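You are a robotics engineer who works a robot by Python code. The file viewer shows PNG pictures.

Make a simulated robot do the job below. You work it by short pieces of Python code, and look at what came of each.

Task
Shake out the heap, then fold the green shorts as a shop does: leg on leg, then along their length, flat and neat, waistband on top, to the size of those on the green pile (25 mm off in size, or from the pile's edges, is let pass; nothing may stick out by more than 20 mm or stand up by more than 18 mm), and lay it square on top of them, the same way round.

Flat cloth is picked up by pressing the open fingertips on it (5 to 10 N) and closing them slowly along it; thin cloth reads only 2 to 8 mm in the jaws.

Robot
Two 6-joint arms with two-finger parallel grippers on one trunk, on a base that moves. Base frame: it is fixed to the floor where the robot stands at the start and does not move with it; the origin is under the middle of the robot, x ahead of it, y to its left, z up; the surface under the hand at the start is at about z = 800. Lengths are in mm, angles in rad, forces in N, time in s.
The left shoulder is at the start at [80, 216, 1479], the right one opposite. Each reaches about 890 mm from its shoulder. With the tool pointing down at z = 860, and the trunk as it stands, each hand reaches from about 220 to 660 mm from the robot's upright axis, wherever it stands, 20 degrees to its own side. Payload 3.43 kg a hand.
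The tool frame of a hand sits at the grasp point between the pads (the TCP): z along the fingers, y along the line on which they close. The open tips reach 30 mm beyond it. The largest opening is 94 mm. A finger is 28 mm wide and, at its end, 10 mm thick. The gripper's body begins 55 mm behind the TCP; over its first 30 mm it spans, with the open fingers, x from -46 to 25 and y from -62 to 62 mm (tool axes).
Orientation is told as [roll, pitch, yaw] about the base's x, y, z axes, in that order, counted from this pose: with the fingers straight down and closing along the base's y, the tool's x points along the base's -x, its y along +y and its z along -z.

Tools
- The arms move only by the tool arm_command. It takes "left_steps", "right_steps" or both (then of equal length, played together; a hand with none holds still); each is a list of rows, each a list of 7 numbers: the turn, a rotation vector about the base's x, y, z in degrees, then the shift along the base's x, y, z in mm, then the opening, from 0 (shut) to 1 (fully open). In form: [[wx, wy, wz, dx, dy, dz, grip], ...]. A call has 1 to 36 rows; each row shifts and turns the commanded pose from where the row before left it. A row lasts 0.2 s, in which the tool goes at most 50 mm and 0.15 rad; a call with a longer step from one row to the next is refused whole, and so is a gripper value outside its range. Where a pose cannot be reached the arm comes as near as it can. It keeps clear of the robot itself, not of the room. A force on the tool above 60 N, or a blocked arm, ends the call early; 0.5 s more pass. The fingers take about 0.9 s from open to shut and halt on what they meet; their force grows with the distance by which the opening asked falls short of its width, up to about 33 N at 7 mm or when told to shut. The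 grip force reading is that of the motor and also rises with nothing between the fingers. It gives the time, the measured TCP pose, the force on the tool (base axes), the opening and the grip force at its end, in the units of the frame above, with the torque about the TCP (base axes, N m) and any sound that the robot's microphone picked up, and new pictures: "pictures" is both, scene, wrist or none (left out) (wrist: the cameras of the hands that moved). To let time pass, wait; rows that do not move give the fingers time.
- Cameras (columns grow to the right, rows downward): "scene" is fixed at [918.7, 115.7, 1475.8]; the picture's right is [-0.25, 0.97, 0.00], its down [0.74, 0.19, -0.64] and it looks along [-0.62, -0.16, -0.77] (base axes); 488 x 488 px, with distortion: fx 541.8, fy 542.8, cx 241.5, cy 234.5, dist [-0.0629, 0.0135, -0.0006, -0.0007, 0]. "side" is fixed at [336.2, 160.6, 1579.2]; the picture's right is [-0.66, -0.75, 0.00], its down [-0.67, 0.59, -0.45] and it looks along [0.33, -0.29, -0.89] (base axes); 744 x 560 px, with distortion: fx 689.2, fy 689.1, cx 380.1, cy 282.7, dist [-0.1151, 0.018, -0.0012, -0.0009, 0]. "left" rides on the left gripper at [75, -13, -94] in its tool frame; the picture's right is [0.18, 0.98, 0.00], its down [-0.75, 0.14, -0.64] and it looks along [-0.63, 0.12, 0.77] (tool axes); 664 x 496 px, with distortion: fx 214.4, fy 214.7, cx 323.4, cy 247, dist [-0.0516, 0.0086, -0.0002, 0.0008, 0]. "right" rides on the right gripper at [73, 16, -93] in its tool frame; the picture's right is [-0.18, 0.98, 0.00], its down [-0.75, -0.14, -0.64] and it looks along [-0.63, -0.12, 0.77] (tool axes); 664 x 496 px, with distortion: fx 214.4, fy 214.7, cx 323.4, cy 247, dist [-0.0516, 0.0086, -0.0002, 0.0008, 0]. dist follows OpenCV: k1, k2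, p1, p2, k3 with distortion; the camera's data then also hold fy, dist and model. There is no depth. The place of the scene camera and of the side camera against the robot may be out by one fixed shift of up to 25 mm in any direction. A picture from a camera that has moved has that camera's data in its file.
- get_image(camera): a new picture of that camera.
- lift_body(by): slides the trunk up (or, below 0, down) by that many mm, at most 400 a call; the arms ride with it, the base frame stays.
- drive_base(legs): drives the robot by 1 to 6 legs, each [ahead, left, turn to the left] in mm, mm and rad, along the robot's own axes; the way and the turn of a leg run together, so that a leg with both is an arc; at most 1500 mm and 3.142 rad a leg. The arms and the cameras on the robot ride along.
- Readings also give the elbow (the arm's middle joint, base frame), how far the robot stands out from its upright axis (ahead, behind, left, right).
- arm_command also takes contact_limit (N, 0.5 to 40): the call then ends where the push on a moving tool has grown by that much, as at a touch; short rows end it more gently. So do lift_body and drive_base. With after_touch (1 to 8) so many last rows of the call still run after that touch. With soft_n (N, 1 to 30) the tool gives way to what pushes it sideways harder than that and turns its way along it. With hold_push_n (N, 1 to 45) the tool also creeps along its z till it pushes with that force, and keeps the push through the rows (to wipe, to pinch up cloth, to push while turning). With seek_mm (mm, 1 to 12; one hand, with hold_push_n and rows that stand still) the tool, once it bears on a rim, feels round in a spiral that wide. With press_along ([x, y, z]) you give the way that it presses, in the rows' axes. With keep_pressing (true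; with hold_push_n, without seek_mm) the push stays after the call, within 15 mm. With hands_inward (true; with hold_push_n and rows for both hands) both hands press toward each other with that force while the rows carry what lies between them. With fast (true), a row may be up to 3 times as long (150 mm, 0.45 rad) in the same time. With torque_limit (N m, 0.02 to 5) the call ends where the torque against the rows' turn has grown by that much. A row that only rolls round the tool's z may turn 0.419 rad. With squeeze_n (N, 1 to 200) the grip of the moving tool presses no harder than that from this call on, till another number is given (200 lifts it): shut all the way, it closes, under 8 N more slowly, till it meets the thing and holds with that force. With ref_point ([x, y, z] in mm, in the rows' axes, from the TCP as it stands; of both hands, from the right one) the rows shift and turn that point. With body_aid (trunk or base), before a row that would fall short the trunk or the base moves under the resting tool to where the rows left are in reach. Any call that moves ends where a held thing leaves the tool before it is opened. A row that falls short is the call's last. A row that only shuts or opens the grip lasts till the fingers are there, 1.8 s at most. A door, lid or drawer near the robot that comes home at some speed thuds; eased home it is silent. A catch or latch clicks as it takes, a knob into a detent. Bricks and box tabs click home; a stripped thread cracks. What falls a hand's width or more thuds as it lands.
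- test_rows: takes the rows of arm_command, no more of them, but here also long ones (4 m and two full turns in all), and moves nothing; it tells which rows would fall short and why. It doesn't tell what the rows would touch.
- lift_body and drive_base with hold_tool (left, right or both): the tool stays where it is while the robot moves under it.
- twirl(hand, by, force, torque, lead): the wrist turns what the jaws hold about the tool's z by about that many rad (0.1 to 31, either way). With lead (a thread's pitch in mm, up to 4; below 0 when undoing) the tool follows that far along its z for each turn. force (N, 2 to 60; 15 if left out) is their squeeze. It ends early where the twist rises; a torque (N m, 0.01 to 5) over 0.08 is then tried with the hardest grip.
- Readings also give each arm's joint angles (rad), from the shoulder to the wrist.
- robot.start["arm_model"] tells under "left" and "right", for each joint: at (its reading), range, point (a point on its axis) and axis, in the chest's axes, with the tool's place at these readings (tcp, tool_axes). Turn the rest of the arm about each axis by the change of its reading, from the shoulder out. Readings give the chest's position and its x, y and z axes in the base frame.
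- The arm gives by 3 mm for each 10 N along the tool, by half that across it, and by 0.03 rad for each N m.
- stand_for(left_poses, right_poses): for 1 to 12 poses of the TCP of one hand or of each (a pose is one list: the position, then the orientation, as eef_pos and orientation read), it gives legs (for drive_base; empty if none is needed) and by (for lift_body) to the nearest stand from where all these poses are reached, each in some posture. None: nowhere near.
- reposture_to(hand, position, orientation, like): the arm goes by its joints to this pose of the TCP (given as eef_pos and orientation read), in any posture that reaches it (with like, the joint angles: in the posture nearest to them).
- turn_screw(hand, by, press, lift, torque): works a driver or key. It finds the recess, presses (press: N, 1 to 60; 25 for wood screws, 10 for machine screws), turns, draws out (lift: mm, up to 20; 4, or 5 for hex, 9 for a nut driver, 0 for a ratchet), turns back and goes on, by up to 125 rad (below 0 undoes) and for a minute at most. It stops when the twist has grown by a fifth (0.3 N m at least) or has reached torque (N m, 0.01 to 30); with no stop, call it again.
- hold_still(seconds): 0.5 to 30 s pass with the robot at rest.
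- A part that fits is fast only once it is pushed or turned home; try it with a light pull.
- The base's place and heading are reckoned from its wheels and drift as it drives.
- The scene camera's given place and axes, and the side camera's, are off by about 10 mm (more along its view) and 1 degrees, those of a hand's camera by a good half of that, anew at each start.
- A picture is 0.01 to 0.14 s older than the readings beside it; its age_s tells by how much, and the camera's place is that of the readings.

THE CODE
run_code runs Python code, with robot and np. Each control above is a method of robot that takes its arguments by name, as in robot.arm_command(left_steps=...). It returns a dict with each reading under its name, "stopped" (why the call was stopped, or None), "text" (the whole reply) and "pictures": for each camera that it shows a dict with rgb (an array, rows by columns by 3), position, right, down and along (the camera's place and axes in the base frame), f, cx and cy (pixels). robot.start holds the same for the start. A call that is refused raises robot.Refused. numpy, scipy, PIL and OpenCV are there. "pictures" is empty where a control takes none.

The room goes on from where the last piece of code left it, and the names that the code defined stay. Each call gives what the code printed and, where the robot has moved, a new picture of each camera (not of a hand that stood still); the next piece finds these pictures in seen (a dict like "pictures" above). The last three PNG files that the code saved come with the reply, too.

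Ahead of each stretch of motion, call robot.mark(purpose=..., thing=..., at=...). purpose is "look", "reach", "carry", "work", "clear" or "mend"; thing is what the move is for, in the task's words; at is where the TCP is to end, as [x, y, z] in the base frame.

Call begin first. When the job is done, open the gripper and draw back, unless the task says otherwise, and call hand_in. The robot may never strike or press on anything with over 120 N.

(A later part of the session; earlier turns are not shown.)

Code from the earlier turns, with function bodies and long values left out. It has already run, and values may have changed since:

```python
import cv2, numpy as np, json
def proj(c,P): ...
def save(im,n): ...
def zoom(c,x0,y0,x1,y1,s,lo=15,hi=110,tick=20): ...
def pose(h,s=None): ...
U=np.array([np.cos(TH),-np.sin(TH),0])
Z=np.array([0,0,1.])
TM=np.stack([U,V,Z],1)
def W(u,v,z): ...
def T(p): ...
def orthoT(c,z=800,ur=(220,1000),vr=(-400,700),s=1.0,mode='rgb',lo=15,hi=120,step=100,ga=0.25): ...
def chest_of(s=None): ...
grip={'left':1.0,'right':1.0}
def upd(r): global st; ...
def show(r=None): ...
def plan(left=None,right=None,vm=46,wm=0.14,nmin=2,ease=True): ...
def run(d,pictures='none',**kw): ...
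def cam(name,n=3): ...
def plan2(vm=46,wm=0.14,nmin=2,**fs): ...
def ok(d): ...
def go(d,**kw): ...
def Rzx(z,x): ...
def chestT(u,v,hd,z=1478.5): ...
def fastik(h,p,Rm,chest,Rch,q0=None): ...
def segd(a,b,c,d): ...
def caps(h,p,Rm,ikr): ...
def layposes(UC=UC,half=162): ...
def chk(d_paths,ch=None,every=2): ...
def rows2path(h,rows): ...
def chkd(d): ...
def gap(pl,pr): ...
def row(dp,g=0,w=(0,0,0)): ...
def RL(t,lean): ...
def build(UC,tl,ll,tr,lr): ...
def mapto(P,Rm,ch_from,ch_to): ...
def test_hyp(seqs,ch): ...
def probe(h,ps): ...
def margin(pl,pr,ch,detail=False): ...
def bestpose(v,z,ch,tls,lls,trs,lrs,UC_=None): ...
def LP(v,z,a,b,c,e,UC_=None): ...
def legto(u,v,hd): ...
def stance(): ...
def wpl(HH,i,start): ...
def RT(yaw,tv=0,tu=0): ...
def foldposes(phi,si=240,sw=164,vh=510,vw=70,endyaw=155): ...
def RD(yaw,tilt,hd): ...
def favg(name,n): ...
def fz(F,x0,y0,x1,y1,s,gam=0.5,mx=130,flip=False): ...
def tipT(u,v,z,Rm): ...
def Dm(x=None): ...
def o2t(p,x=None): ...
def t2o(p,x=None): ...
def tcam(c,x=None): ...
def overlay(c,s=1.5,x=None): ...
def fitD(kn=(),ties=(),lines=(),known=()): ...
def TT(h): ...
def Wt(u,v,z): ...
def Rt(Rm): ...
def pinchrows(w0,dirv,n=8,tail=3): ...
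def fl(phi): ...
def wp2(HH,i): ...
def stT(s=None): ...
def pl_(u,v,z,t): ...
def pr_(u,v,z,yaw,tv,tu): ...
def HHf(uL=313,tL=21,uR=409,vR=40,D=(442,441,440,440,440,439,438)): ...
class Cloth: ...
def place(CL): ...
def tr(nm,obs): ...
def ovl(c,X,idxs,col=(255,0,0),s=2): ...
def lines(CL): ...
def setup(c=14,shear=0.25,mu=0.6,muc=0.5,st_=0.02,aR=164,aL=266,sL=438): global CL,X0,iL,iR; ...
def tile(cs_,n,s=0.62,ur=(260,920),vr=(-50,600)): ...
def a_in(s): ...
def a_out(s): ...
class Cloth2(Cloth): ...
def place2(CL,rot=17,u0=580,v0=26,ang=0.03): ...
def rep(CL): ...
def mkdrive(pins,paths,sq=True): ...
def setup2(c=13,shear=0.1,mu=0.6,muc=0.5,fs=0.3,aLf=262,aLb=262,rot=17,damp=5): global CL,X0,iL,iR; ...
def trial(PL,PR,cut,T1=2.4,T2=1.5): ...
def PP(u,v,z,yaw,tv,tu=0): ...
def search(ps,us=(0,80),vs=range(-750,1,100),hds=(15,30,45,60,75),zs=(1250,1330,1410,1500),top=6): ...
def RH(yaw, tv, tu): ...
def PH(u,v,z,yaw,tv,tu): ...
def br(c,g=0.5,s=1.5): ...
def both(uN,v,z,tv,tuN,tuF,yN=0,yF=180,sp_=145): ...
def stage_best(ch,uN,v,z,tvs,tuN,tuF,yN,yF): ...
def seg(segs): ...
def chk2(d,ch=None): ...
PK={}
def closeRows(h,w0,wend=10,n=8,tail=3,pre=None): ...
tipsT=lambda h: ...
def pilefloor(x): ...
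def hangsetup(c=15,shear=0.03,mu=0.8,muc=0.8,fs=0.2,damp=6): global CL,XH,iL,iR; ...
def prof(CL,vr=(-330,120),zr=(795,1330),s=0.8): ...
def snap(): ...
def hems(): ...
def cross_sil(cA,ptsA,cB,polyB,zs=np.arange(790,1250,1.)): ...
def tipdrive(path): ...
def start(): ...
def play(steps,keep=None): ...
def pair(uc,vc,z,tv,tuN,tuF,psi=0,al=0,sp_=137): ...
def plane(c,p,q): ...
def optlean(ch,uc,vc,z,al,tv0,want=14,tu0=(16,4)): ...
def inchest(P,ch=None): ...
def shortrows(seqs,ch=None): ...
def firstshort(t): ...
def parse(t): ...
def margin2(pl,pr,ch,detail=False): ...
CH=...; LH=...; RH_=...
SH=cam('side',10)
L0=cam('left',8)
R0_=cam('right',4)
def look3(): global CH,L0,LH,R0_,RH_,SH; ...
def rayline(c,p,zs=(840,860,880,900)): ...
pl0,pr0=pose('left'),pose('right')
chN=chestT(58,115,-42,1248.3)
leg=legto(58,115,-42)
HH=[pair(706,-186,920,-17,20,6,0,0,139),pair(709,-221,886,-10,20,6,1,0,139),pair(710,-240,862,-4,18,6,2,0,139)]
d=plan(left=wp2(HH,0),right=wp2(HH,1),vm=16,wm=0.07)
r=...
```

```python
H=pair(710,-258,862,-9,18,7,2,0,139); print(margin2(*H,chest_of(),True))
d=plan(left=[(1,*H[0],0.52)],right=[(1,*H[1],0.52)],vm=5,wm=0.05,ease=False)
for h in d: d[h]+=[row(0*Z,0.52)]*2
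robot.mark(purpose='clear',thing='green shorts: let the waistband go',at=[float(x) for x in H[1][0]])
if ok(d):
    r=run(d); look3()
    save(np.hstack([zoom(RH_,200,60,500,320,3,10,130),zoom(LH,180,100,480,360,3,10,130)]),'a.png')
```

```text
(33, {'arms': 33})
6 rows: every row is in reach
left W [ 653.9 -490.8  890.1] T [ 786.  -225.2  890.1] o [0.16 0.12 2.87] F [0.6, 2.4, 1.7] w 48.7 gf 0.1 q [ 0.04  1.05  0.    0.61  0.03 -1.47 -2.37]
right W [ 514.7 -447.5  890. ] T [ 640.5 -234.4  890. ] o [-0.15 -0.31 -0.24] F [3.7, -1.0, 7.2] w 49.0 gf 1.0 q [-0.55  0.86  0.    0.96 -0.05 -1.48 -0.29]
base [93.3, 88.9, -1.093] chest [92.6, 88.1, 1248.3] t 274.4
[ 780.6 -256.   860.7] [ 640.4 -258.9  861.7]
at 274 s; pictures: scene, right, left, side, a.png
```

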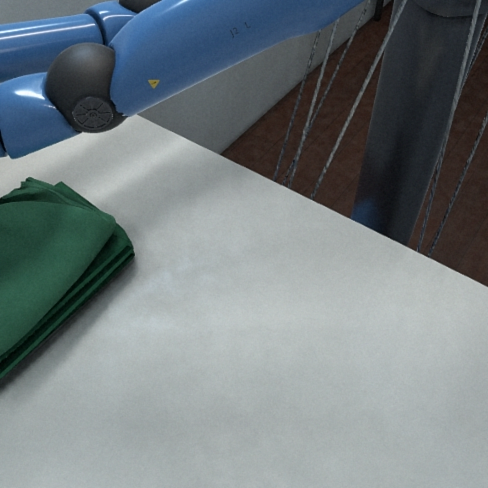

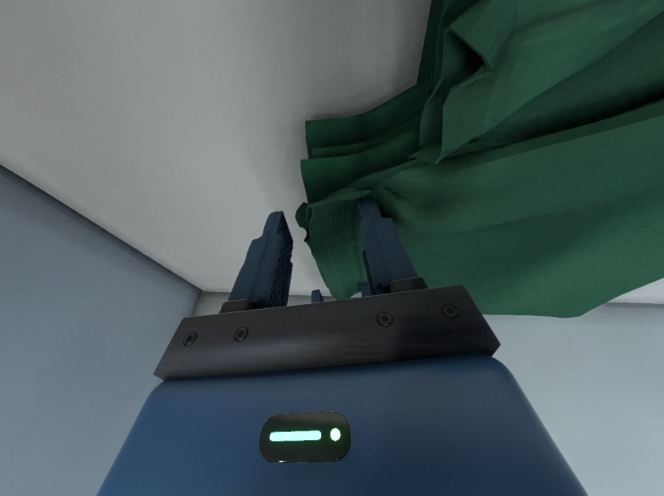

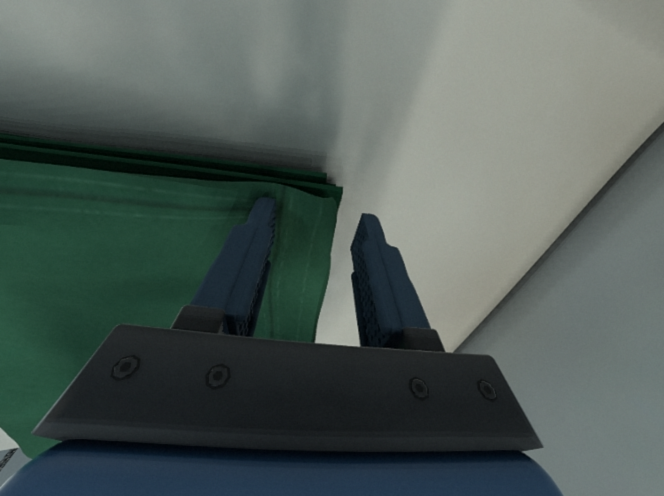

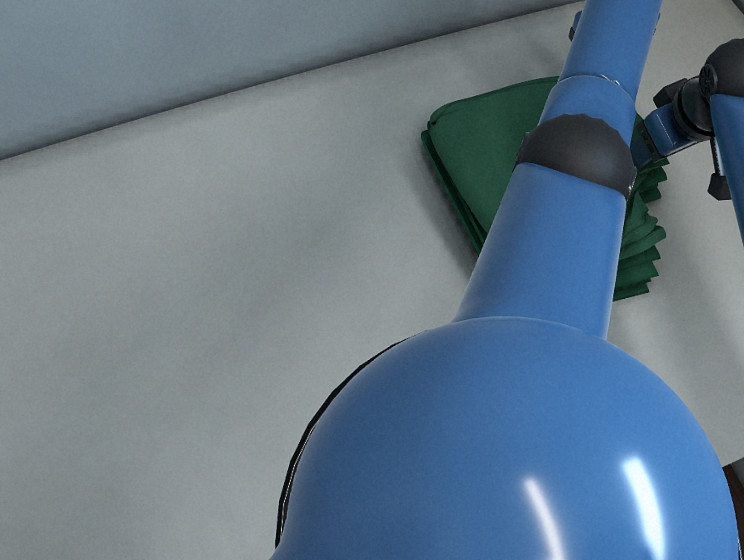

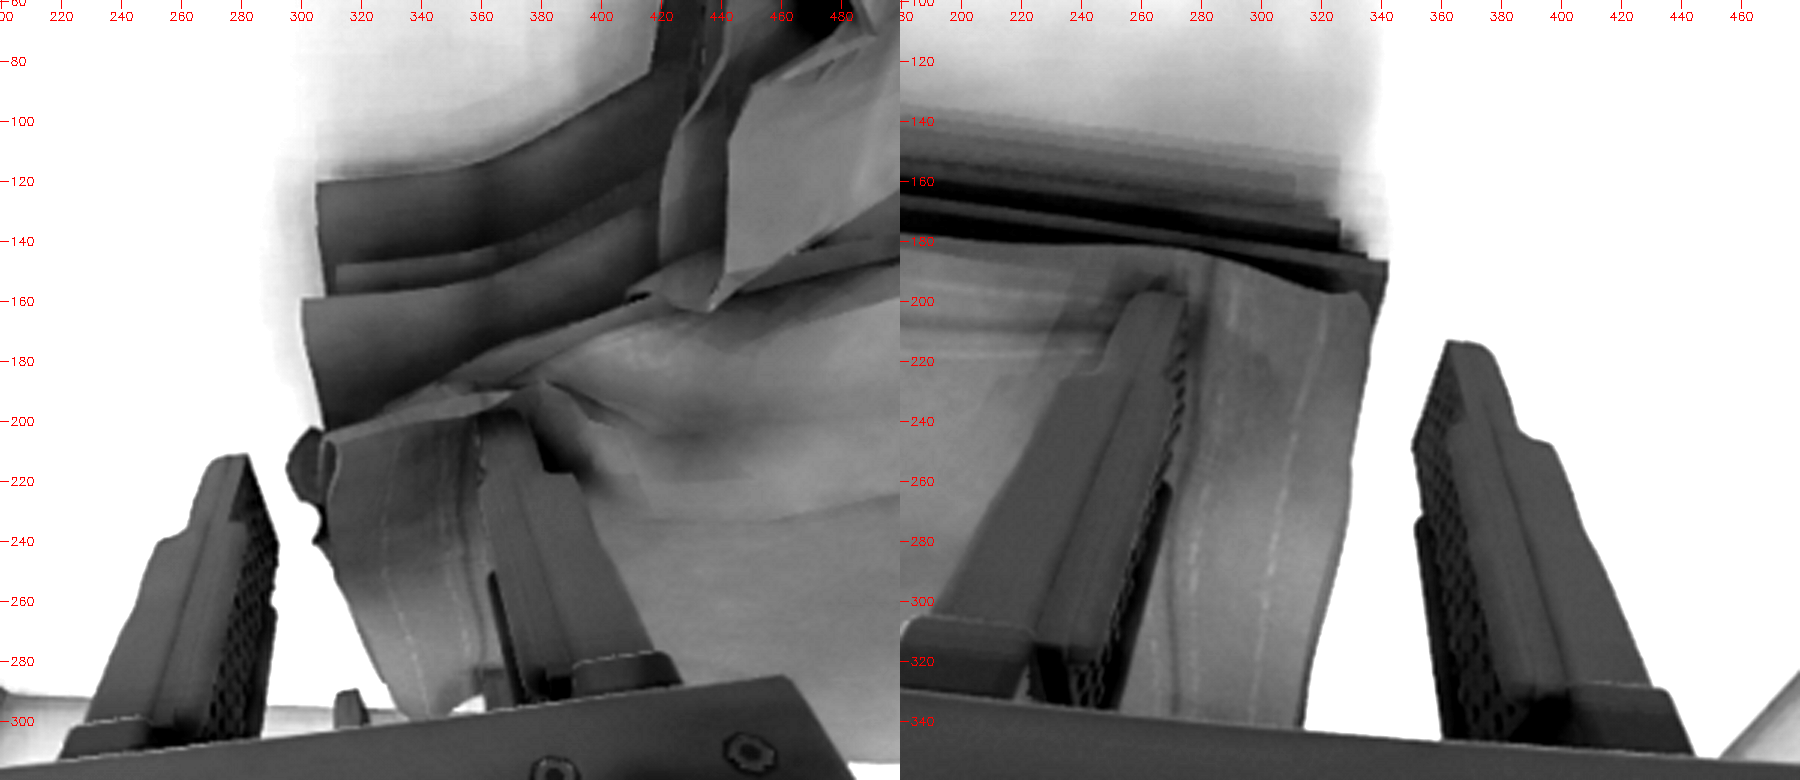

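```python
HH=[pair(710,-258,900,-11,18,7,2,0,139),pair(700,-250,975,-24,20,8,2,0,145)]
d=plan(left=[(0.35,*HH[0][0]),(1,*HH[1][0])],right=[(0.35,*HH[0][1]),(1,*HH[1][1])],vm=30,wm=0.1); chk2(d)
robot.mark(purpose='clear',thing='green shorts',at=[float(x) for x in HH[1][1][0]])
if ok(d):
    r=run(d); look3()
    save(np.hstack([zoom(RH_,280,0,664,300,2.4,10,130),zoom(LH,0,80,360,380,2.4,10,130)]),'a.png')
    save(np.hstack([orthoT(c,860,(440,880),(-340,60),1.4,'enh',10,120) for c in(LH,SH,CH)]),'b.png')
```

```text
worst (31, 1, {'arms': 31})
5 rows: every row is in reach
left W [ 650.2 -472.7 1002.5] T [ 776.  -209.6 1002.5] o [0.42 0.13 2.91] F [-0.4, 2.0, -0.4] w 48.7 gf 0.0 q [ 0.1   0.9   0.    1.23  0.22 -1.74 -2.33]
right W [ 504.7 -431.7  997. ] T [ 625.5 -223.3  997. ] o [-0.45 -0.31 -0.15] F [2.2, -3.1, 1.7] w 48.7 gf 0.0 q [-0.65  0.84  0.    1.31 -0.34 -1.7  -0.35]
base [93.3, 88.9, -1.093] chest [93.0, 86.9, 1248.3] t 276.6
[ 772.2 -247.5  975.4] [ 627.1 -254.7  971.3]
at 277 s; pictures: scene, right, left, side, a.png, b.png
```

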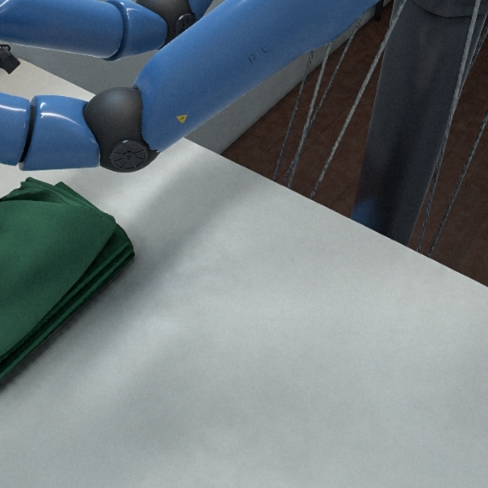

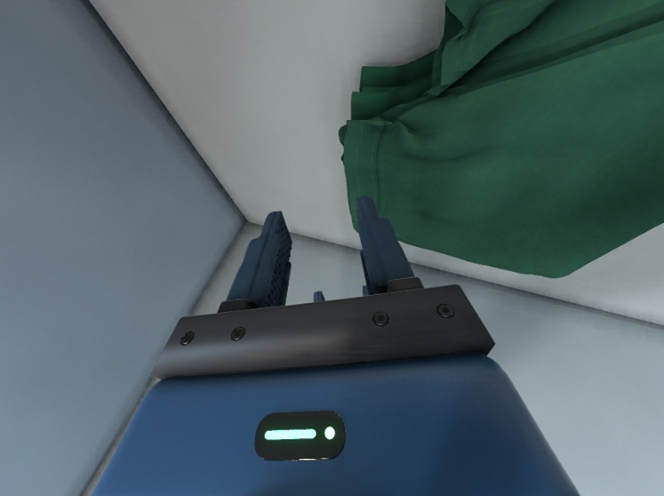

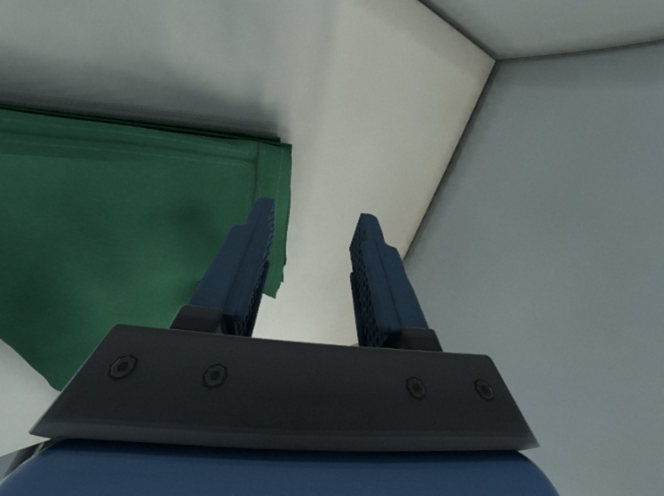

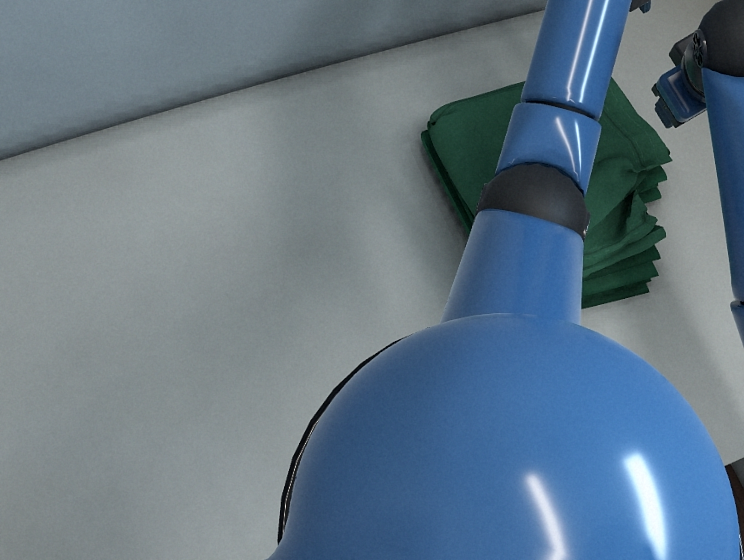

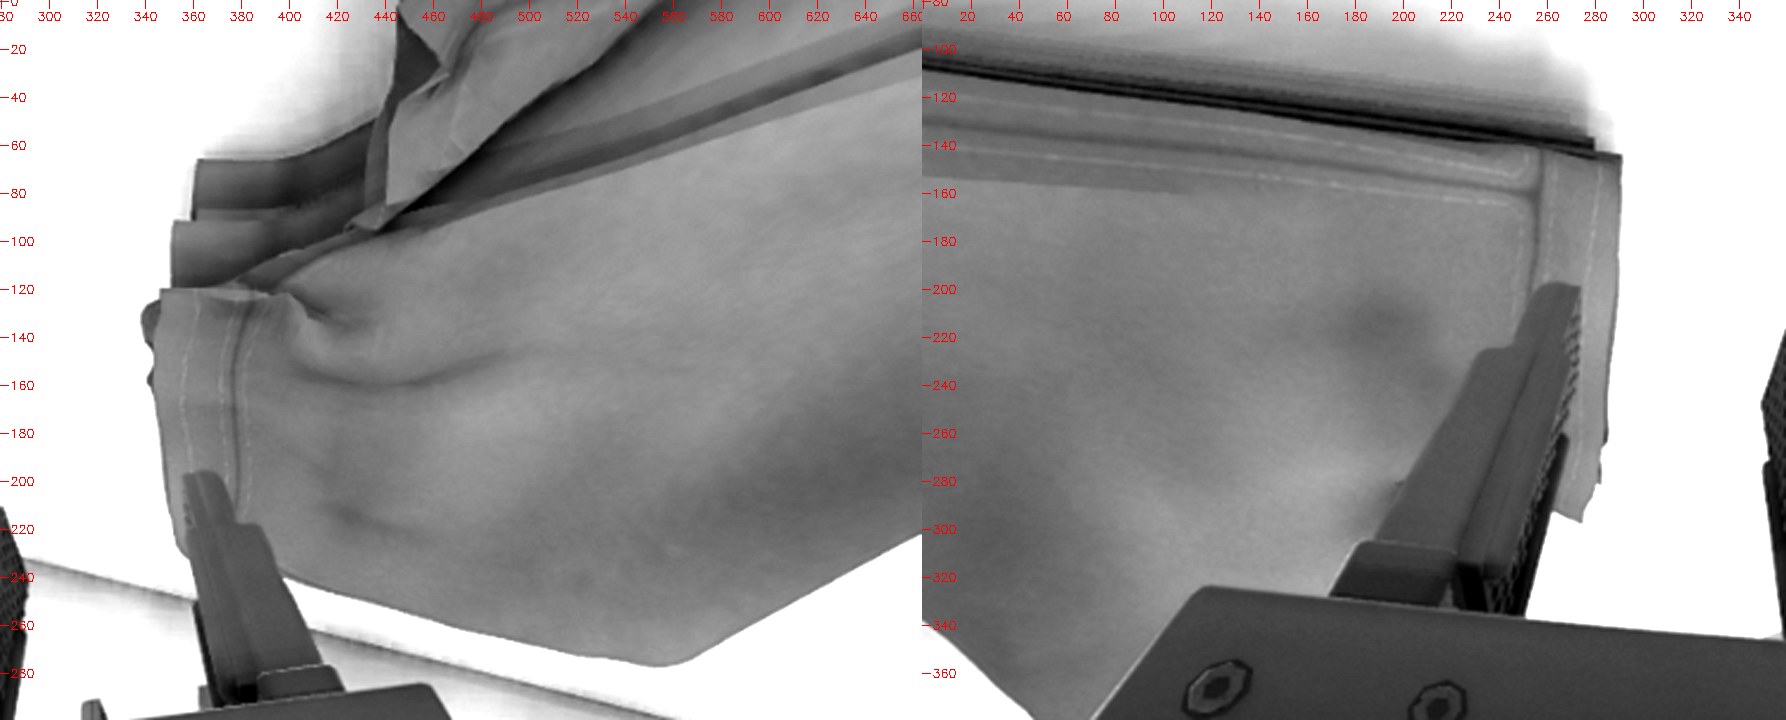

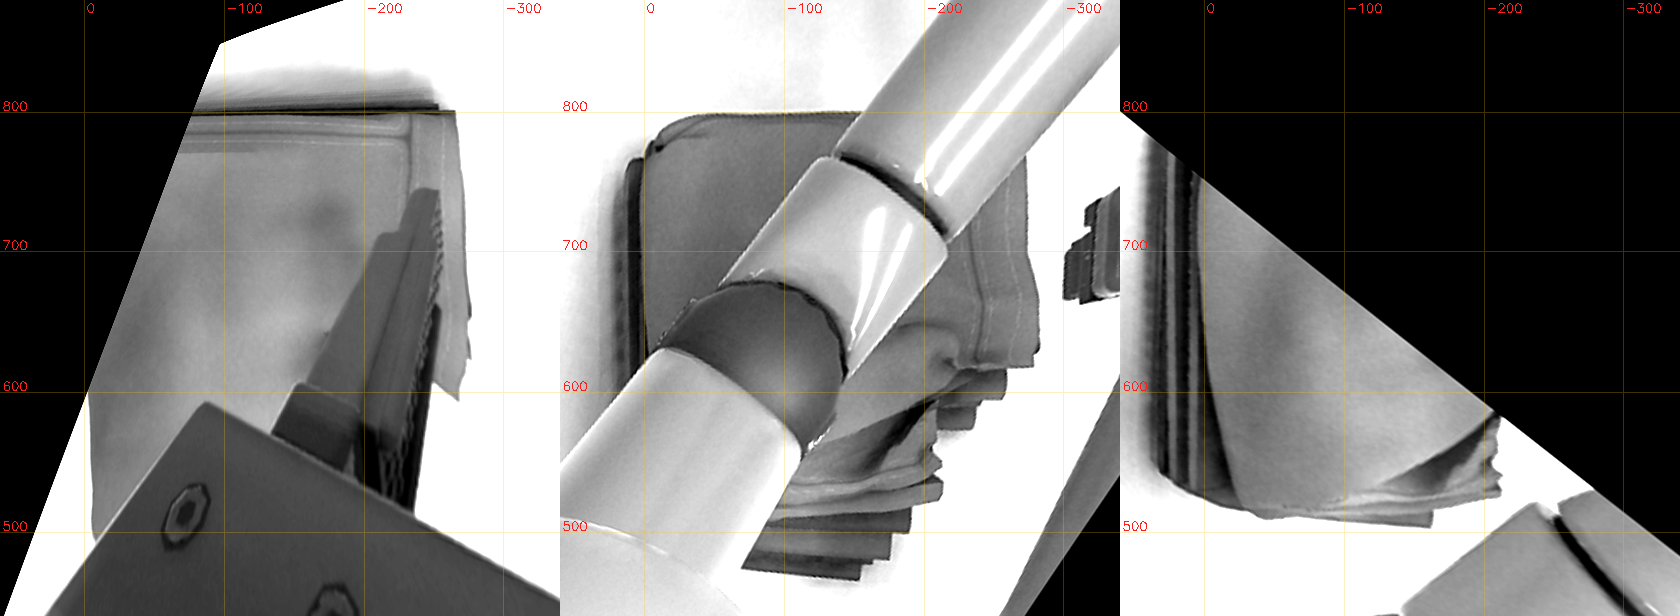

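```python
print(grip, stance())
look3(); S40,C40,L40,R40=SH,CH,LH,RH_
print('cams',T(LH['position']).round(),T(RH_['position']).round())
save(np.hstack([zoom(SH,570,90,690,310,4.2,10,130),zoom(CH,0,160,150,380,4.2,10,130)]),'a.png')
save(zoom(RH_,330,0,664,290,4,10,130),'b.png')
```

```text
{'left': 0.52, 'right': 0.52} (array([  55.9,  114.4, 1248.3]), np.float64(-41.84))
[ 772.2 -247.5  975.4] [ 627.1 -254.7  971.3]
cams [ 828. -189. 1078.] [ 509. -207. 1049.]
at 277 s; pictures: a.png, b.png
```

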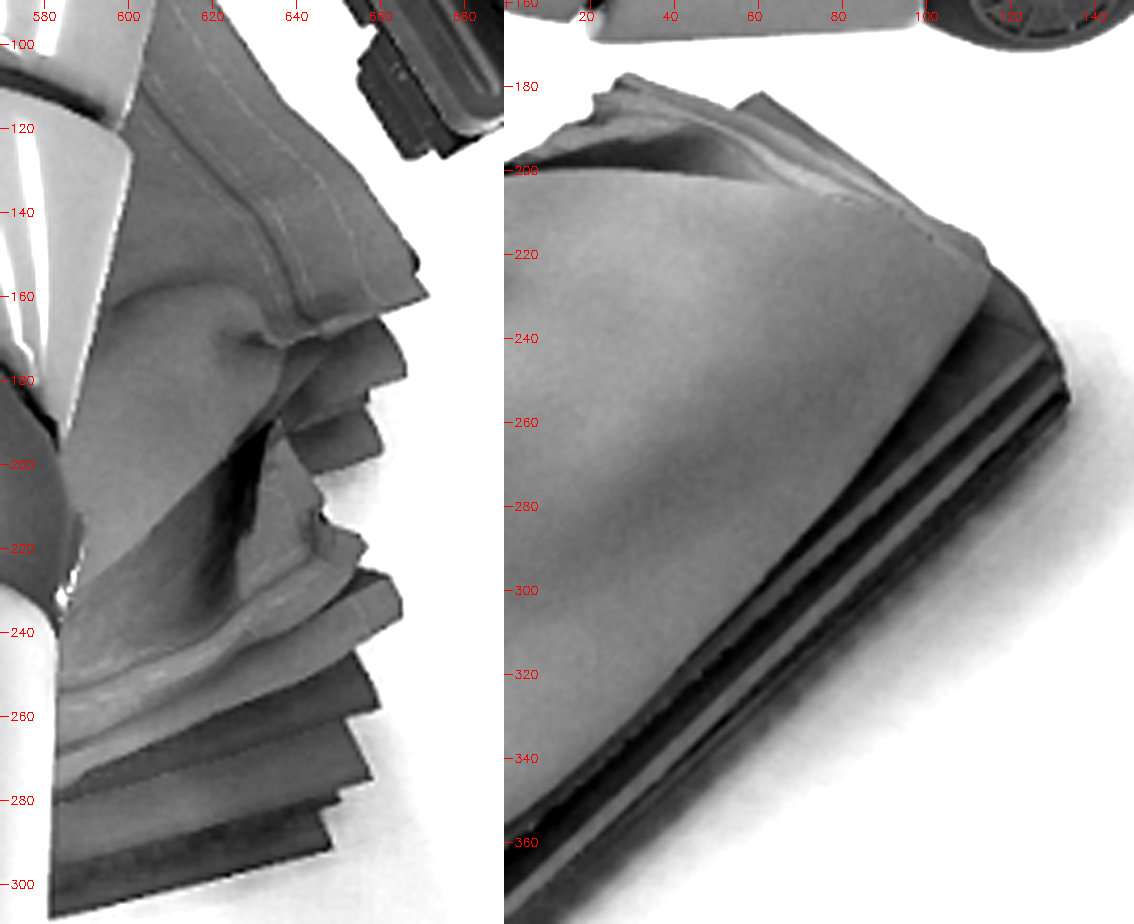

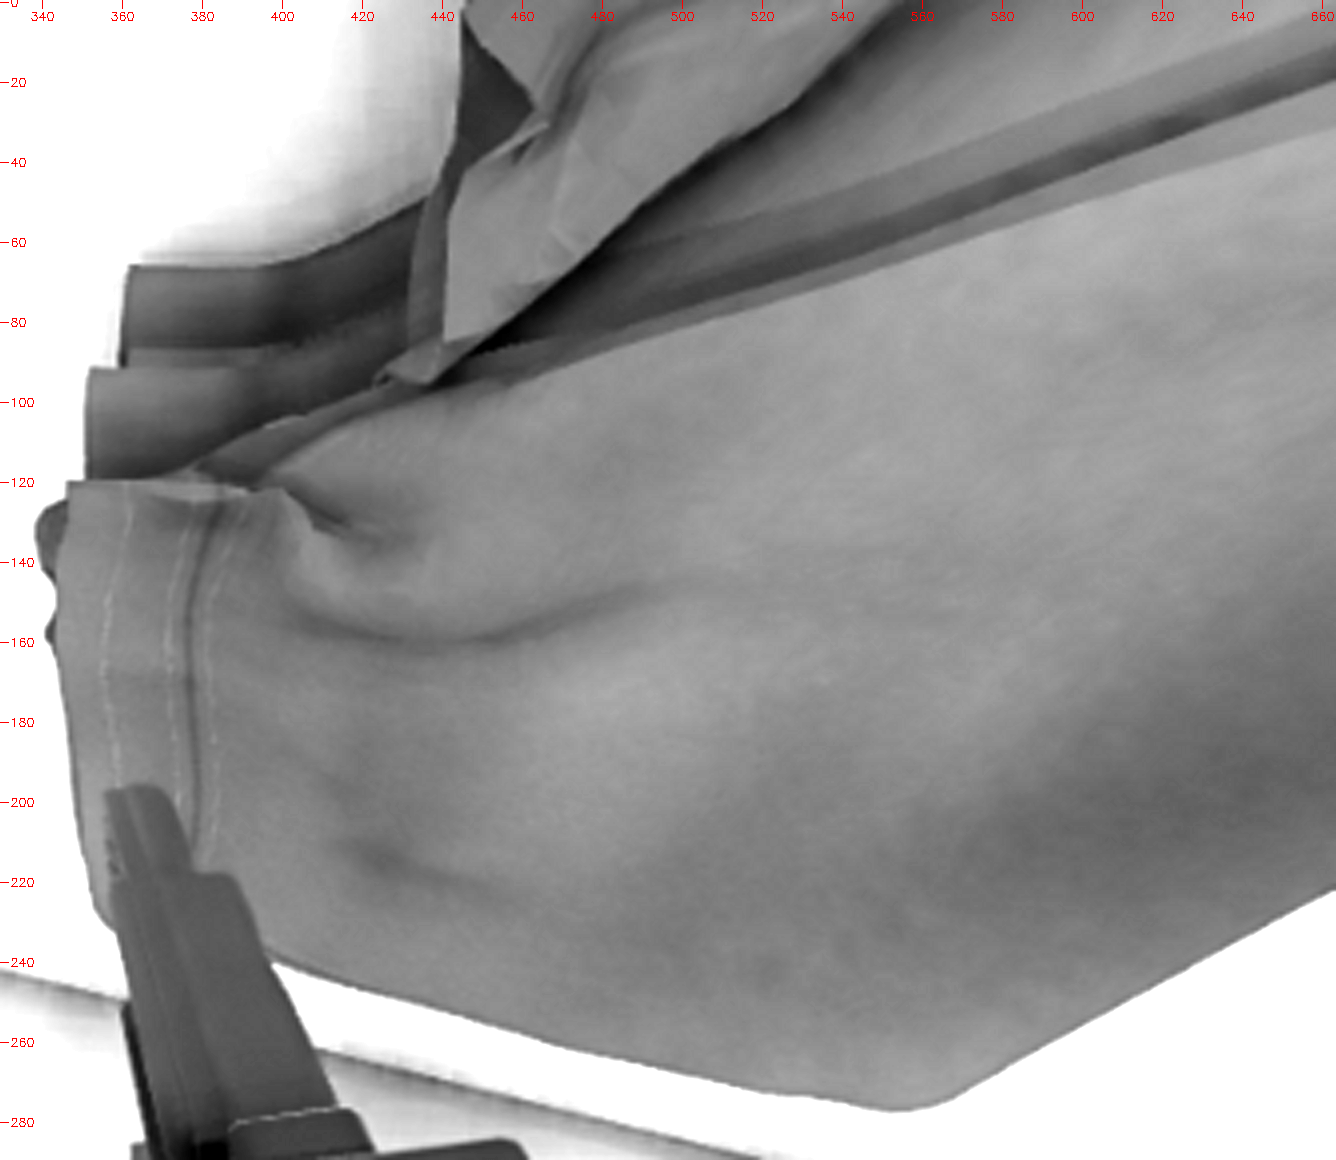

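```python
tr('waist near corner',[(SH,671.5,160),(RH_,347,120),(LH,275,297)])
tr('waist seam near',[(SH,643,166),(RH_,385,121)])
tr('hip kink',[(SH,633,171),(RH_,400,122)])
tr('hem wrinkle tip',[(SH,636,191),(RH_,437,95)])
tr('upper hem corner',[(SH,657,220),(CH,21,182)]); tr('upper hem corner',[(SH,657,220),(RH_,446,3)])
tr('lower hem corner',[(SH,665,234),(CH,29,177)])
zs=(850,860,870,880,890)
for p in[(660,223),(620,244),(575,270)]: print('R nose',p,rayline(RH_,p,zs))
for p in[(540,275),(480,263),(420,247)]: print('R far',p,rayline(RH_,p,zs))
for p in[(2,339),(30,363),(52,386)]: print('L nose',p,rayline(LH,p,zs))
for p in[(115,227),(95,258),(60,300),(2,353)]: print('C nose',p,rayline(CH,p,zs))
for p in[(440,106),(470,97),(520,83)]: print('S far',p,rayline(SH,p,zs))
for p in[(20,112),(120,122),(220,137)]: print('L far',p,rayline(LH,p,zs))
```

```text
waist near corner [ 611. -264.  877.] [1.4 1.  1.7]
waist seam near [ 621. -236.  861.] [1.2 1.2]
hip kink [ 622. -223.  856.] [0. 0.]
hem wrinkle tip [ 588. -200.  874.] [2.2 2.2]
upper hem corner [ 543. -207.  866.] [0.8 0.8]
upper hem corner [ 546. -208.  866.] [1.6 1.6]
lower hem corner [ 526. -211.  860.] [0.2 0.2]
R nose (660, 223) [[695, 19], [685, 8], [676, -4], [667, -15], [657, -27]]
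R nose (620, 244) [[731, 22], [720, 10], [709, -1], [698, -13], [686, -24]]
R nose (575, 270) [[795, 29], [781, 17], [766, 5], [752, -7], [737, -19]]
R far (540, 275) [[826, 8], [810, -3], [794, -13], [778, -24], [762, -35]]
R far (480, 263) [[831, -69], [815, -76], [799, -83], [782, -90], [766, -97]]
R far (420, 247) [[825, -160], [809, -163], [793, -165], [777, -167], [761, -170]]
L nose (2, 339) [[588, 6], [599, -3], [609, -11], [620, -20], [630, -28]]
L nose (30, 363) [[544, 3], [556, -5], [569, -14], [581, -22], [594, -31]]
L nose (52, 386) [[492, 3], [507, -5], [522, -14], [536, -22], [551, -31]]
C nose (115, 227) [[517, -33], [522, -26], [527, -18], [532, -11], [537, -3]]
C nose (95, 258) [[574, -16], [579, -9], [583, -2], [587, 5], [591, 13]]
C nose (60, 300) [[651, -4], [654, 3], [657, 10], [660, 17], [663, 24]]
C nose (2, 353) [[748, -6], [749, 1], [751, 9], [752, 16], [753, 23]]
S far (440, 106) [[805, -34], [798, -30], [790, -26], [782, -22], [775, -18]]
S far (470, 97) [[806, -78], [799, -73], [791, -69], [783, -64], [775, -59]]
S far (520, 83) [[807, -153], [799, -147], [791, -142], [783, -136], [776, -130]]
L far (20, 112) [[796, -79], [797, -84], [799, -89], [800, -94], [801, -98]]
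L far (120, 122) [[798, -131], [800, -134], [801, -136], [802, -139], [804, -141]]
L far (220, 137) [[797, -201], [799, -201], [800, -200], [801, -200], [803, -199]]
at 277 s; pictures: none, as the robot has not moved
```

```python
def fcam(name,n=16):
    c=cam(name,1); acc=np.zeros(c['rgb'].shape,np.float32)
    for i in range(n):
        l=robot.get_image(camera=name); l=l['pictures'][name] if 'pictures' in l else l; acc+=l['rgb']
    c=tcam(c); c=dict(c); c['fl']=acc/n; c['rgb']=np.round(acc/n).astype(np.uint8); return c
def hmap(cams,ur=(490,815),vr=(-295,15),zs=np.arange(828,900,1.5),s=0.7,win=13):
    us=ur[1]-np.arange(int((ur[1]-ur[0])*s))/s; vs=vr[1]-np.arange(int((vr[1]-vr[0])*s))/s; A,B=np.meshgrid(us,vs,indexing='ij'); G=[]
    for c in cams:
        f=c['fl']; m=((f[...,1]>1.25*f[...,0])&(f[...,1]>1.12*f[...,2])).astype(np.float32); G.append((np.log(f[...,1]+4).astype(np.float32),cv2.erode(m,np.ones((3,3)))))
    gb=lambda x,k:cv2.GaussianBlur(x,(0,0),k); vol=[]; cnt=[]
    for z in zs:
        Pw=np.stack([A,B,np.full_like(A,z)],-1)@TM.T; I=[]
        for c,(g,m) in zip(cams,G):
            dd=Pw-c['position']; uv=proj(c,Pw); uv[((dd@c['right'])**2+(dd@c['down'])**2)/(dd@c['along'])**2>(6 if c['f']<300 else 1)]=-10; uv=np.nan_to_num(uv,nan=-10).astype(np.float32)
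            a=cv2.remap(g,uv[...,0],uv[...,1],cv2.INTER_LINEAR); w=cv2.remap(m,uv[...,0],uv[...,1],cv2.INTER_NEAREST)
            hp=(gb(a*w,1.2)/(gb(w,1.2)+1e-6)-gb(a*w,5)/(gb(w,5)+1e-6))*w; I.append((np.tanh(hp/0.03),w))
        sc=0; n=0
        for i in range(len(I)):
            for j in range(i):
                w=I[i][1]*I[j][1]; a,b=I[i][0]*w,I[j][0]*w; k=gb(w,win/2); ncc=gb(a*b,win/2)/np.sqrt(gb(a*a,win/2)*gb(b*b,win/2)+1e-8); ok_=(k>0.5)*1.; sc=sc+ncc*ok_; n=n+ok_
        vol.append(sc/np.maximum(n,1)); cnt.append(n)
    vol=np.array(vol); k=vol.argmax(0); return us,vs,zs[k],vol.max(0)
def hprint(us,vs,H,Q,q=0.45,du=20,dv=20):
    vv=np.arange(0,-281,-dv); print('    '+''.join('%5d'%v for v in vv))
    for u in range(790,499,-du):
        i=np.abs(us-u).argmin(); print('%4d'%u+''.join(('%5.0f'%(H[i,j]-840) if Q[i,j]>q else '    .') for j in[np.abs(vs-v).argmin() for v in vv]))
FL,FR,FS,FC=[fcam(n) for n in('left','right','side','scene')]
us,vs,Hm,Qm=hmap([FL,FR]); hprint(us,vs,Hm,Qm)
us,vs,Hm2,Qm2=hmap([FL,FR,FS,FC]); hprint(us,vs,Hm2,Qm2,0.35)
```

```text
0  -20  -40  -60  -80 -100 -120 -140 -160 -180 -200 -220 -240 -260 -280
 790    .    .    .    .    .    8    .    .    0    .   18    .    .    .    .
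 770    .    .    .    .   40   40    .   30   27    .   20    .    .    .    .
 750    .    .    .    8    .    .    .   -9   30   20   21    6   -3    .    .
 730    .    .    .    .    .   30   32   30   28   22   21    4  -10    .    .
 710    .    .    .    .  -12   24   33   30   30   24   24    .    .    .    .
 690    .    .    .    .  -12   26   27   28   28   26  -12    .    .    .    .
 670    .    .    .   27   24   26   26   26   27   28    .    .    .    .    .
 650    .   -6   38   28   24   24   24   26   26    8    .    .    .   33    .
 630    .    .    3   10   26   48   52   32   32    .    .    .    .    .    .
 610    .    .    .   -6   26   28   33   12   10    .    .    .    .    .    .
 590    .    .    .    .    2    .   16   18    .    .    .    .    .    .    .
 570    .    .    .    .    .    .    .    .    .    .    .    .    .    .    .
 550    .    .    .    .    .    .    .    .    .    .    .    .    .    .    .
 530    .    .    .    .    .    .    .    .    .    .    .    .    .    .    .
 510    .    .    .    .    .    .    .    .    .    .    .    .    .    .    .
        0  -20  -40  -60  -80 -100 -120 -140 -160 -180 -200 -220 -240 -260 -280
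 790    .    .   10    .    .    .    .   12    0    .   18    .    .    .    .
 770    .    .   44    .   40   40   39   30   27    .   20    .    .    .    .
 750    2   46   45    .    .   40   51   -9   30   20   21    6   -3    .    .
 730   38   42   42   39    .   30   32   30   28   22   21    4  -10   22    .
 710   36   46    .    .  -12   24   33   30   30   24   24  -10   18   20    .
 690   39   40    .    .   26   26   27   28   28   26  -12   18   18   22    .
 670   42   44   27   24   26   26   26   26   27   28   28   21   21   30    .
 650  -12   38   27   27   26   52   54   26   26   46   36   24   21   33    .
 630   28   21   32   28   26   27   -9   54   32   40   39   24   22   38    .
 610    .   32   44   28   28   28  -12   34   38   39   33   22   40   10    .
 590   14   36   42   39   24   40   42   40   38   46   36   30   24    .    .
 570    0   16    .    .    .   18   44   44   58   33   32    0    .    .    .
 550    2    .   -8    .    .    .   26   26   32   33   -9    .    .    .    .
 530    3   27    .    .    .    .   24   26   32   28   12    .    .    .    .
 510    .    .    .    .    .    .   10   22   18    .    .    .    .    .    .
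at 277 s; pictures: none, as the robot has not moved
```

```python
def PT(u,v,z,yaw,tv=0,tu=0): Rm=Rt(RT(yaw,tv,tu)); return Wt(u,v,z)-30*Rm[:,2],Rm
cur=chest_of()
for tv in(0,-8,-15,-22):
    print(tv,[margin2(PT(u,-22,z,-90,tv,0),pose('right'),cur,True) for u,z in((742,855),(742,905),(652,905),(565,905))])
```

```text
0 [(-18, {'leftj5': -18}), (-42, {'leftj5': -42}), (-73, {'leftj5': -73}), (-95, {'leftj5': -95})]
-8 [(-11, {'leftj5': -11}), (-35, {'leftj5': -35}), (-63, {'leftj5': -63}), (-82, {'leftj5': -82})]
-15 [(-2, {'leftj5': -2}), (-26, {'leftj5': -26}), (-51, {'leftj5': -51}), (-67, {'leftj5': -67})]
-22 [(8, {'leftj5': 8}), (-16, {'leftj5': -16}), (-38, {'leftj5': -38}), (-50, {'leftj5': -50})]
at 277 s; pictures: none, as the robot has not moved
```

```python
Ls=[PT(u,-22,z,-90) for u in(560,750) for z in(850,905)]
Rs=[PT(622,-255,850,0,0,8),PT(622,-255,905,0,0,8),PT(570,-190,845,0,0,8),PT(510,-190,840,0,0,8),PT(510,-190,900,0,0,8),PT(560,-90,850,0,0,8),PT(760,-250,850,0,0,8)]
res=[]
for u0 in(-40,0,50):
  for v0 in(-150,-100,-50,0,50,114):
    for hd in(10,0,-10,-20,-30,-42):
      for zc in(1380,1430,1480):
        ch=chestT(u0,v0,hd,zc); a=min(margin2(p,None,ch) for p in Ls); b=min(margin2(None,p,ch) for p in Rs[:-1]); res.append((min(a,b),a,b,u0,v0,hd,zc,margin2(None,Rs[-1],ch)))
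res.sort(key=lambda x:-x[0]); [print(r_) for r_ in res[:8]]
print([r_ for r_ in res if r_[4]==114][:3]); print([r_ for r_ in res if r_[4]==0][:3])
```

```text
(20, 20, 52, 50, 0, -20, 1430, -999)
(19, 19, 34, 50, -150, -10, 1430, -999)
(17, 17, 42, 50, -50, -20, 1430, -999)
(15, 15, 33, 50, -100, -20, 1430, -999)
(15, 15, 19, 50, 0, -30, 1430, -999)
(9, 15, 9, 50, -150, -20, 1430, -999)
(-5, -5, 44, 0, -50, -20, 1380, -999)
(-6, -6, 27, 50, 50, -20, 1380, -999)
[(-6, -6, 38, 50, 114, -30, 1380, -999), (-999, -999, 24, -40, 114, 10, 1380, -999), (-999, -999, 53, -40, 114, 10, 1430, -999)]
[(20, 20, 52, 50, 0, -20, 1430, -999), (15, 15, 19, 50, 0, -30, 1430, -999), (-11, -11, 28, 50, 0, -20, 1380, -999)]
at 277 s; pictures: none, as the robot has not moved
```

```python
cur=chest_of(); chN=chestT(50,0,-21,1428)
mp=[mapto(*pose(h),cur,chN) for h in('left','right')]; print([T(p).round() for p,_ in mp],margin2(*mp,chN,True))
r_=fastik('left',*mp[0],*chN); print(min(973-(x@U)-rad for a,b,rad in caps('left',*mp[0],r_) for x in(a,b)), T(o2t(chN[0])))
```

```text
[array([ 838.,  -47., 1183.]), array([ 703., -113., 1177.])] (35, {'leftj5': 50, 'rightj5': 57, 'arms': 35})
70.3706044526167 [  50.11    1.98 1428.  ]
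at 277 s; pictures: none, as the robot has not moved
```

```python
robot.mark(purpose='reach',thing='green shorts: fold and corners to be pressed flat',at=[float(x) for x in PT(750,-22,905,-90)[0]])
r=upd(robot.lift_body(by=178)); print(r['stopped'])
r=upd(robot.drive_base(legs=[legto(48,0,-21)])); show(r); print(r['stopped'],stance()); look3()
save(np.hstack([orthoT(c,860,(440,880),(-340,60),1.4,'enh',10,120) for c in(LH,RH_,SH)]),'b.png')
save(np.hstack([zoom(RH_,200,0,560,300,2.4,10,130),zoom(LH,100,40,460,340,2.4,10,130)]),'a.png')
```

```text
None
left W [ 763.9 -342.9 1180.3] T [ 836.   -47.8 1180.3] o [ 0.42  0.13 -3.01] F [-0.2, 1.0, 0.0] w 48.7 gf 0.0 q [ 0.1   0.9   0.    1.23  0.22 -1.74 -2.33]
right W [ 613.4 -355.9 1175.6] T [ 700.  -113.7 1175.6] o [-0.45 -0.31  0.21] F [1.6, -1.7, 0.8] w 48.7 gf 0.1 q [-0.65  0.84  0.    1.3  -0.34 -1.7  -0.35]
base [44.9, -17.0, -0.734] chest [44.8, -16.3, 1426.2] t 281.1
None (array([  47.7,    0.8, 1426.2]), np.float64(-21.17))
[ 842.2  -85.7 1153.2] [ 709.1 -143.6 1149.9]
at 281 s; pictures: scene, right, left, side, b.png, a.png
```

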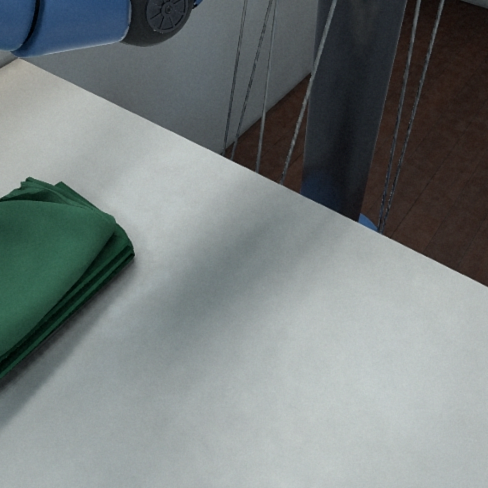

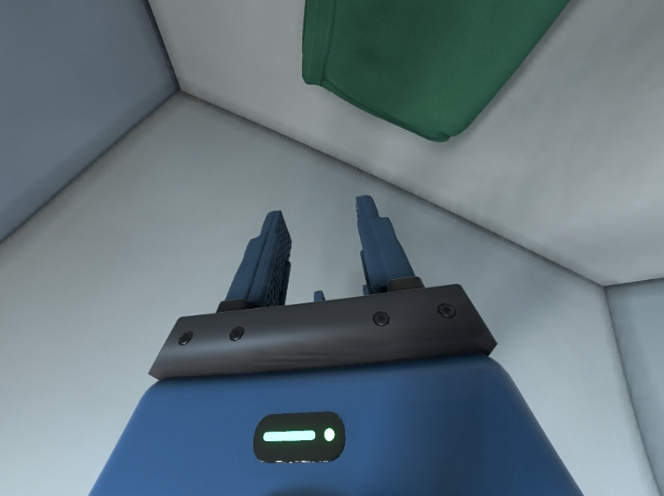

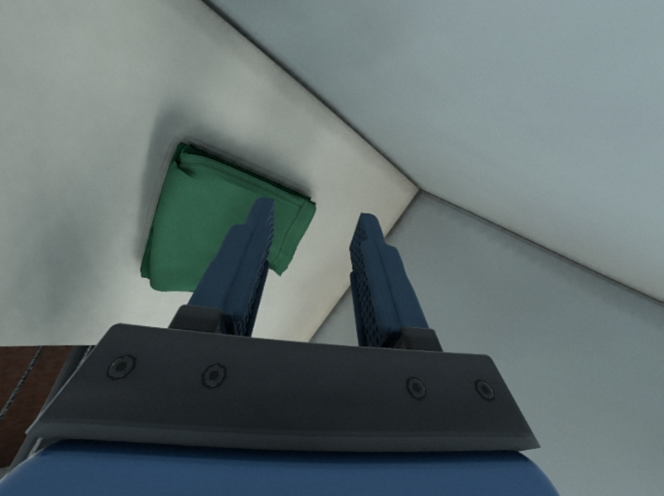

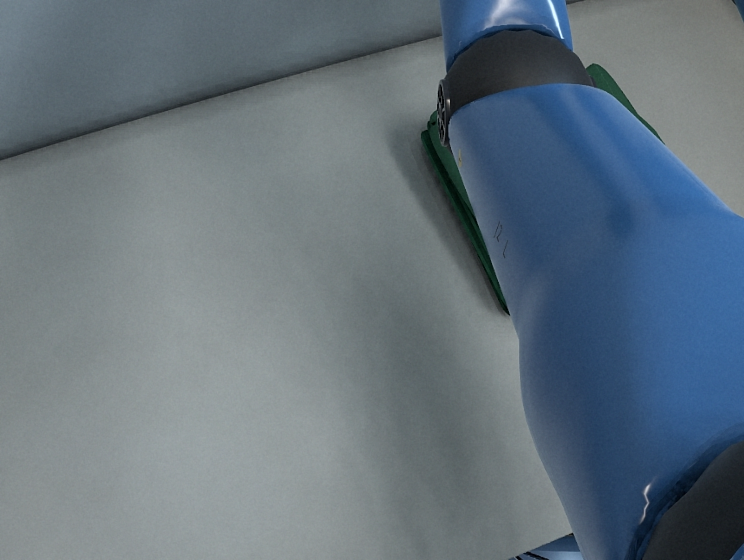

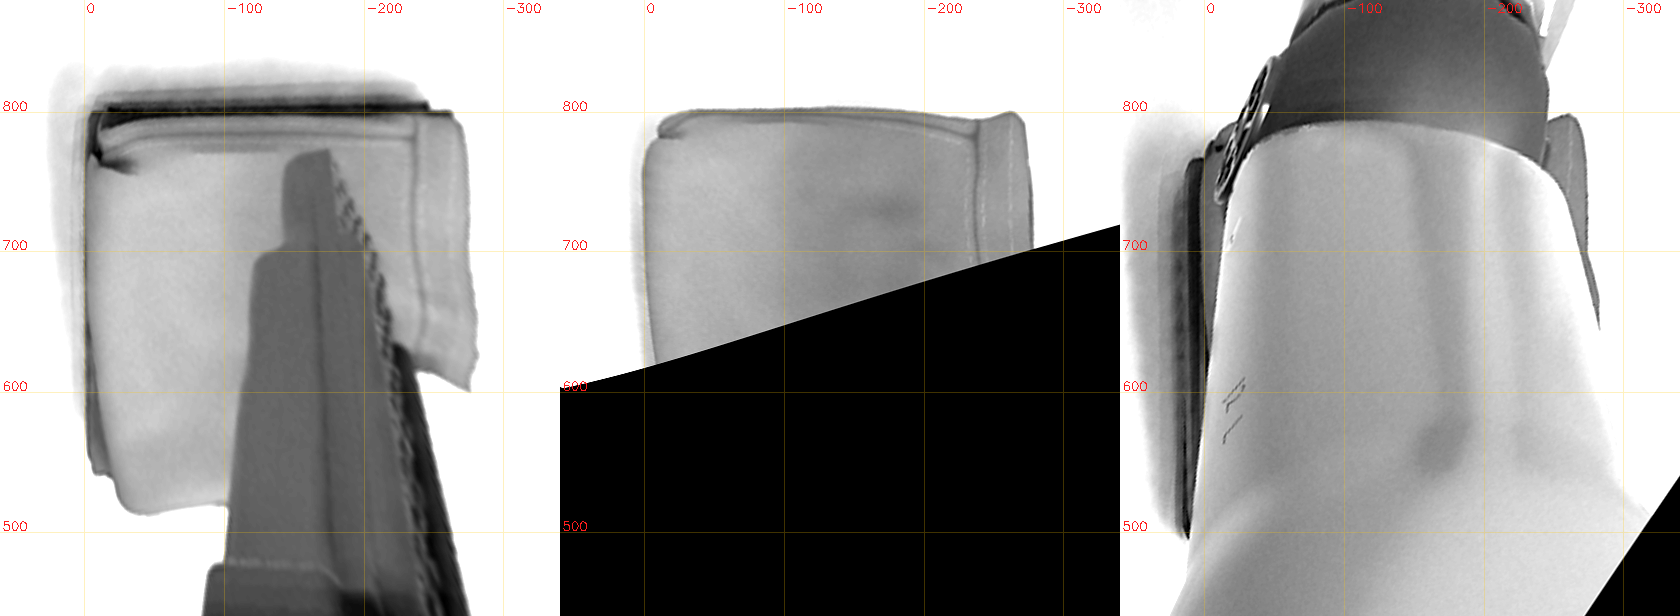

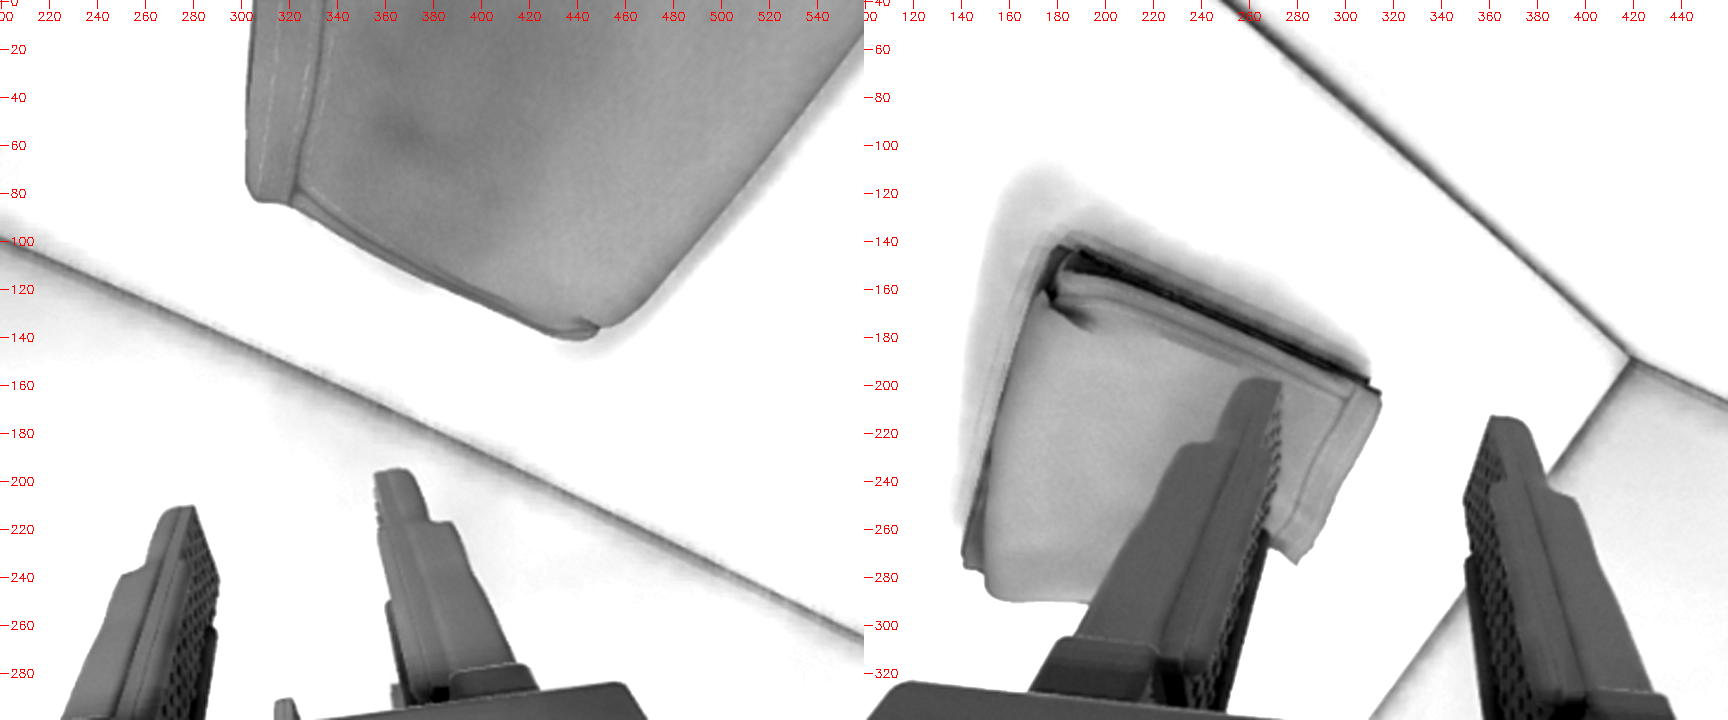

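```python
fitD(known=[(L0,(314.5,203.5),W(*PK['wf'])),(L0,(280,274.5),W(611,-264,877))],
     lines=[(R0_,(210,103),(550,259),0,973.5,800),(L0,(256,42),(410,182),0,973.5,800),(L0,(10,345),(90,345),0,260,800)],
     ties=[[(L0,177,161),(R0_,449,136)],[(L0,303,206),(R0_,322,79)]])
cur=chest_of()
PLq=PT(750,-22,908,-90); PRq=PT(455,-175,885,8,0,48)
print(margin2(PLq,PRq,cur,True))
d=plan(left=[(0.55,*PT(785,-40,1000,-135,-14,6),0.42),(1,*PLq,0.38)],right=[(0.55,*PT(545,-175,990,12,-8,35),0.3),(1,*PRq,0.0)],vm=40,wm=0.13); chk2(d)
if ok(d):
    r=run(d); look3(); save(zoom(RH_,180,120,664,330,3.4,10,130),'a.png'); print(T(RH_['position']))
```

```text
drift T [ -1.1 -18.9   0. ] deg -1.3 res [-0.5  0.5 -0.5 -0.2  0.2  1.4 -0.1  1.8  0.3 -0.4 -0.1 -0.3  0.   0.2  0.1  0.  -0.1 -0.2  0.1  0.1  0.1  0.   0.   0.2 -0.1  0.3  0.  -0. ]
[array([770.,  -9., 870.]), array([ 782., -235.,  861.])]
(28, {'rightcol0': 28})
worst (28, 10, {'rightcol0': 28})
19 rows: every row is in reach
left W [ 706.  -269.5  937.9] T [755.7   0.1 937.9] o [ 0.    0.   -1.92] F [0.6, 1.3, 0.0] w 36.6 gf 0.1 q [ 0.07  0.7   0.    0.89 -0.   -1.59 -1.25]
right W [ 357.1 -305.5  903.8] T [ 442.6 -158.   903.8] o [-0.15 -0.83 -0.14] F [4.1, -0.3, 2.7] w 0.0 gf 26.0 q [-0.64 -0.28  0.    1.88 -0.25 -0.8   0.21]
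base [44.9, -17.1, -0.734] chest [44.7, -17.5, 1426.2] t 286.0
[750.1 -23.4 907.9] [ 455.7 -174.2  883.7]
[ 309.7  -172.16  908.89]
at 286 s; pictures: scene, right, left, side, a.png
```

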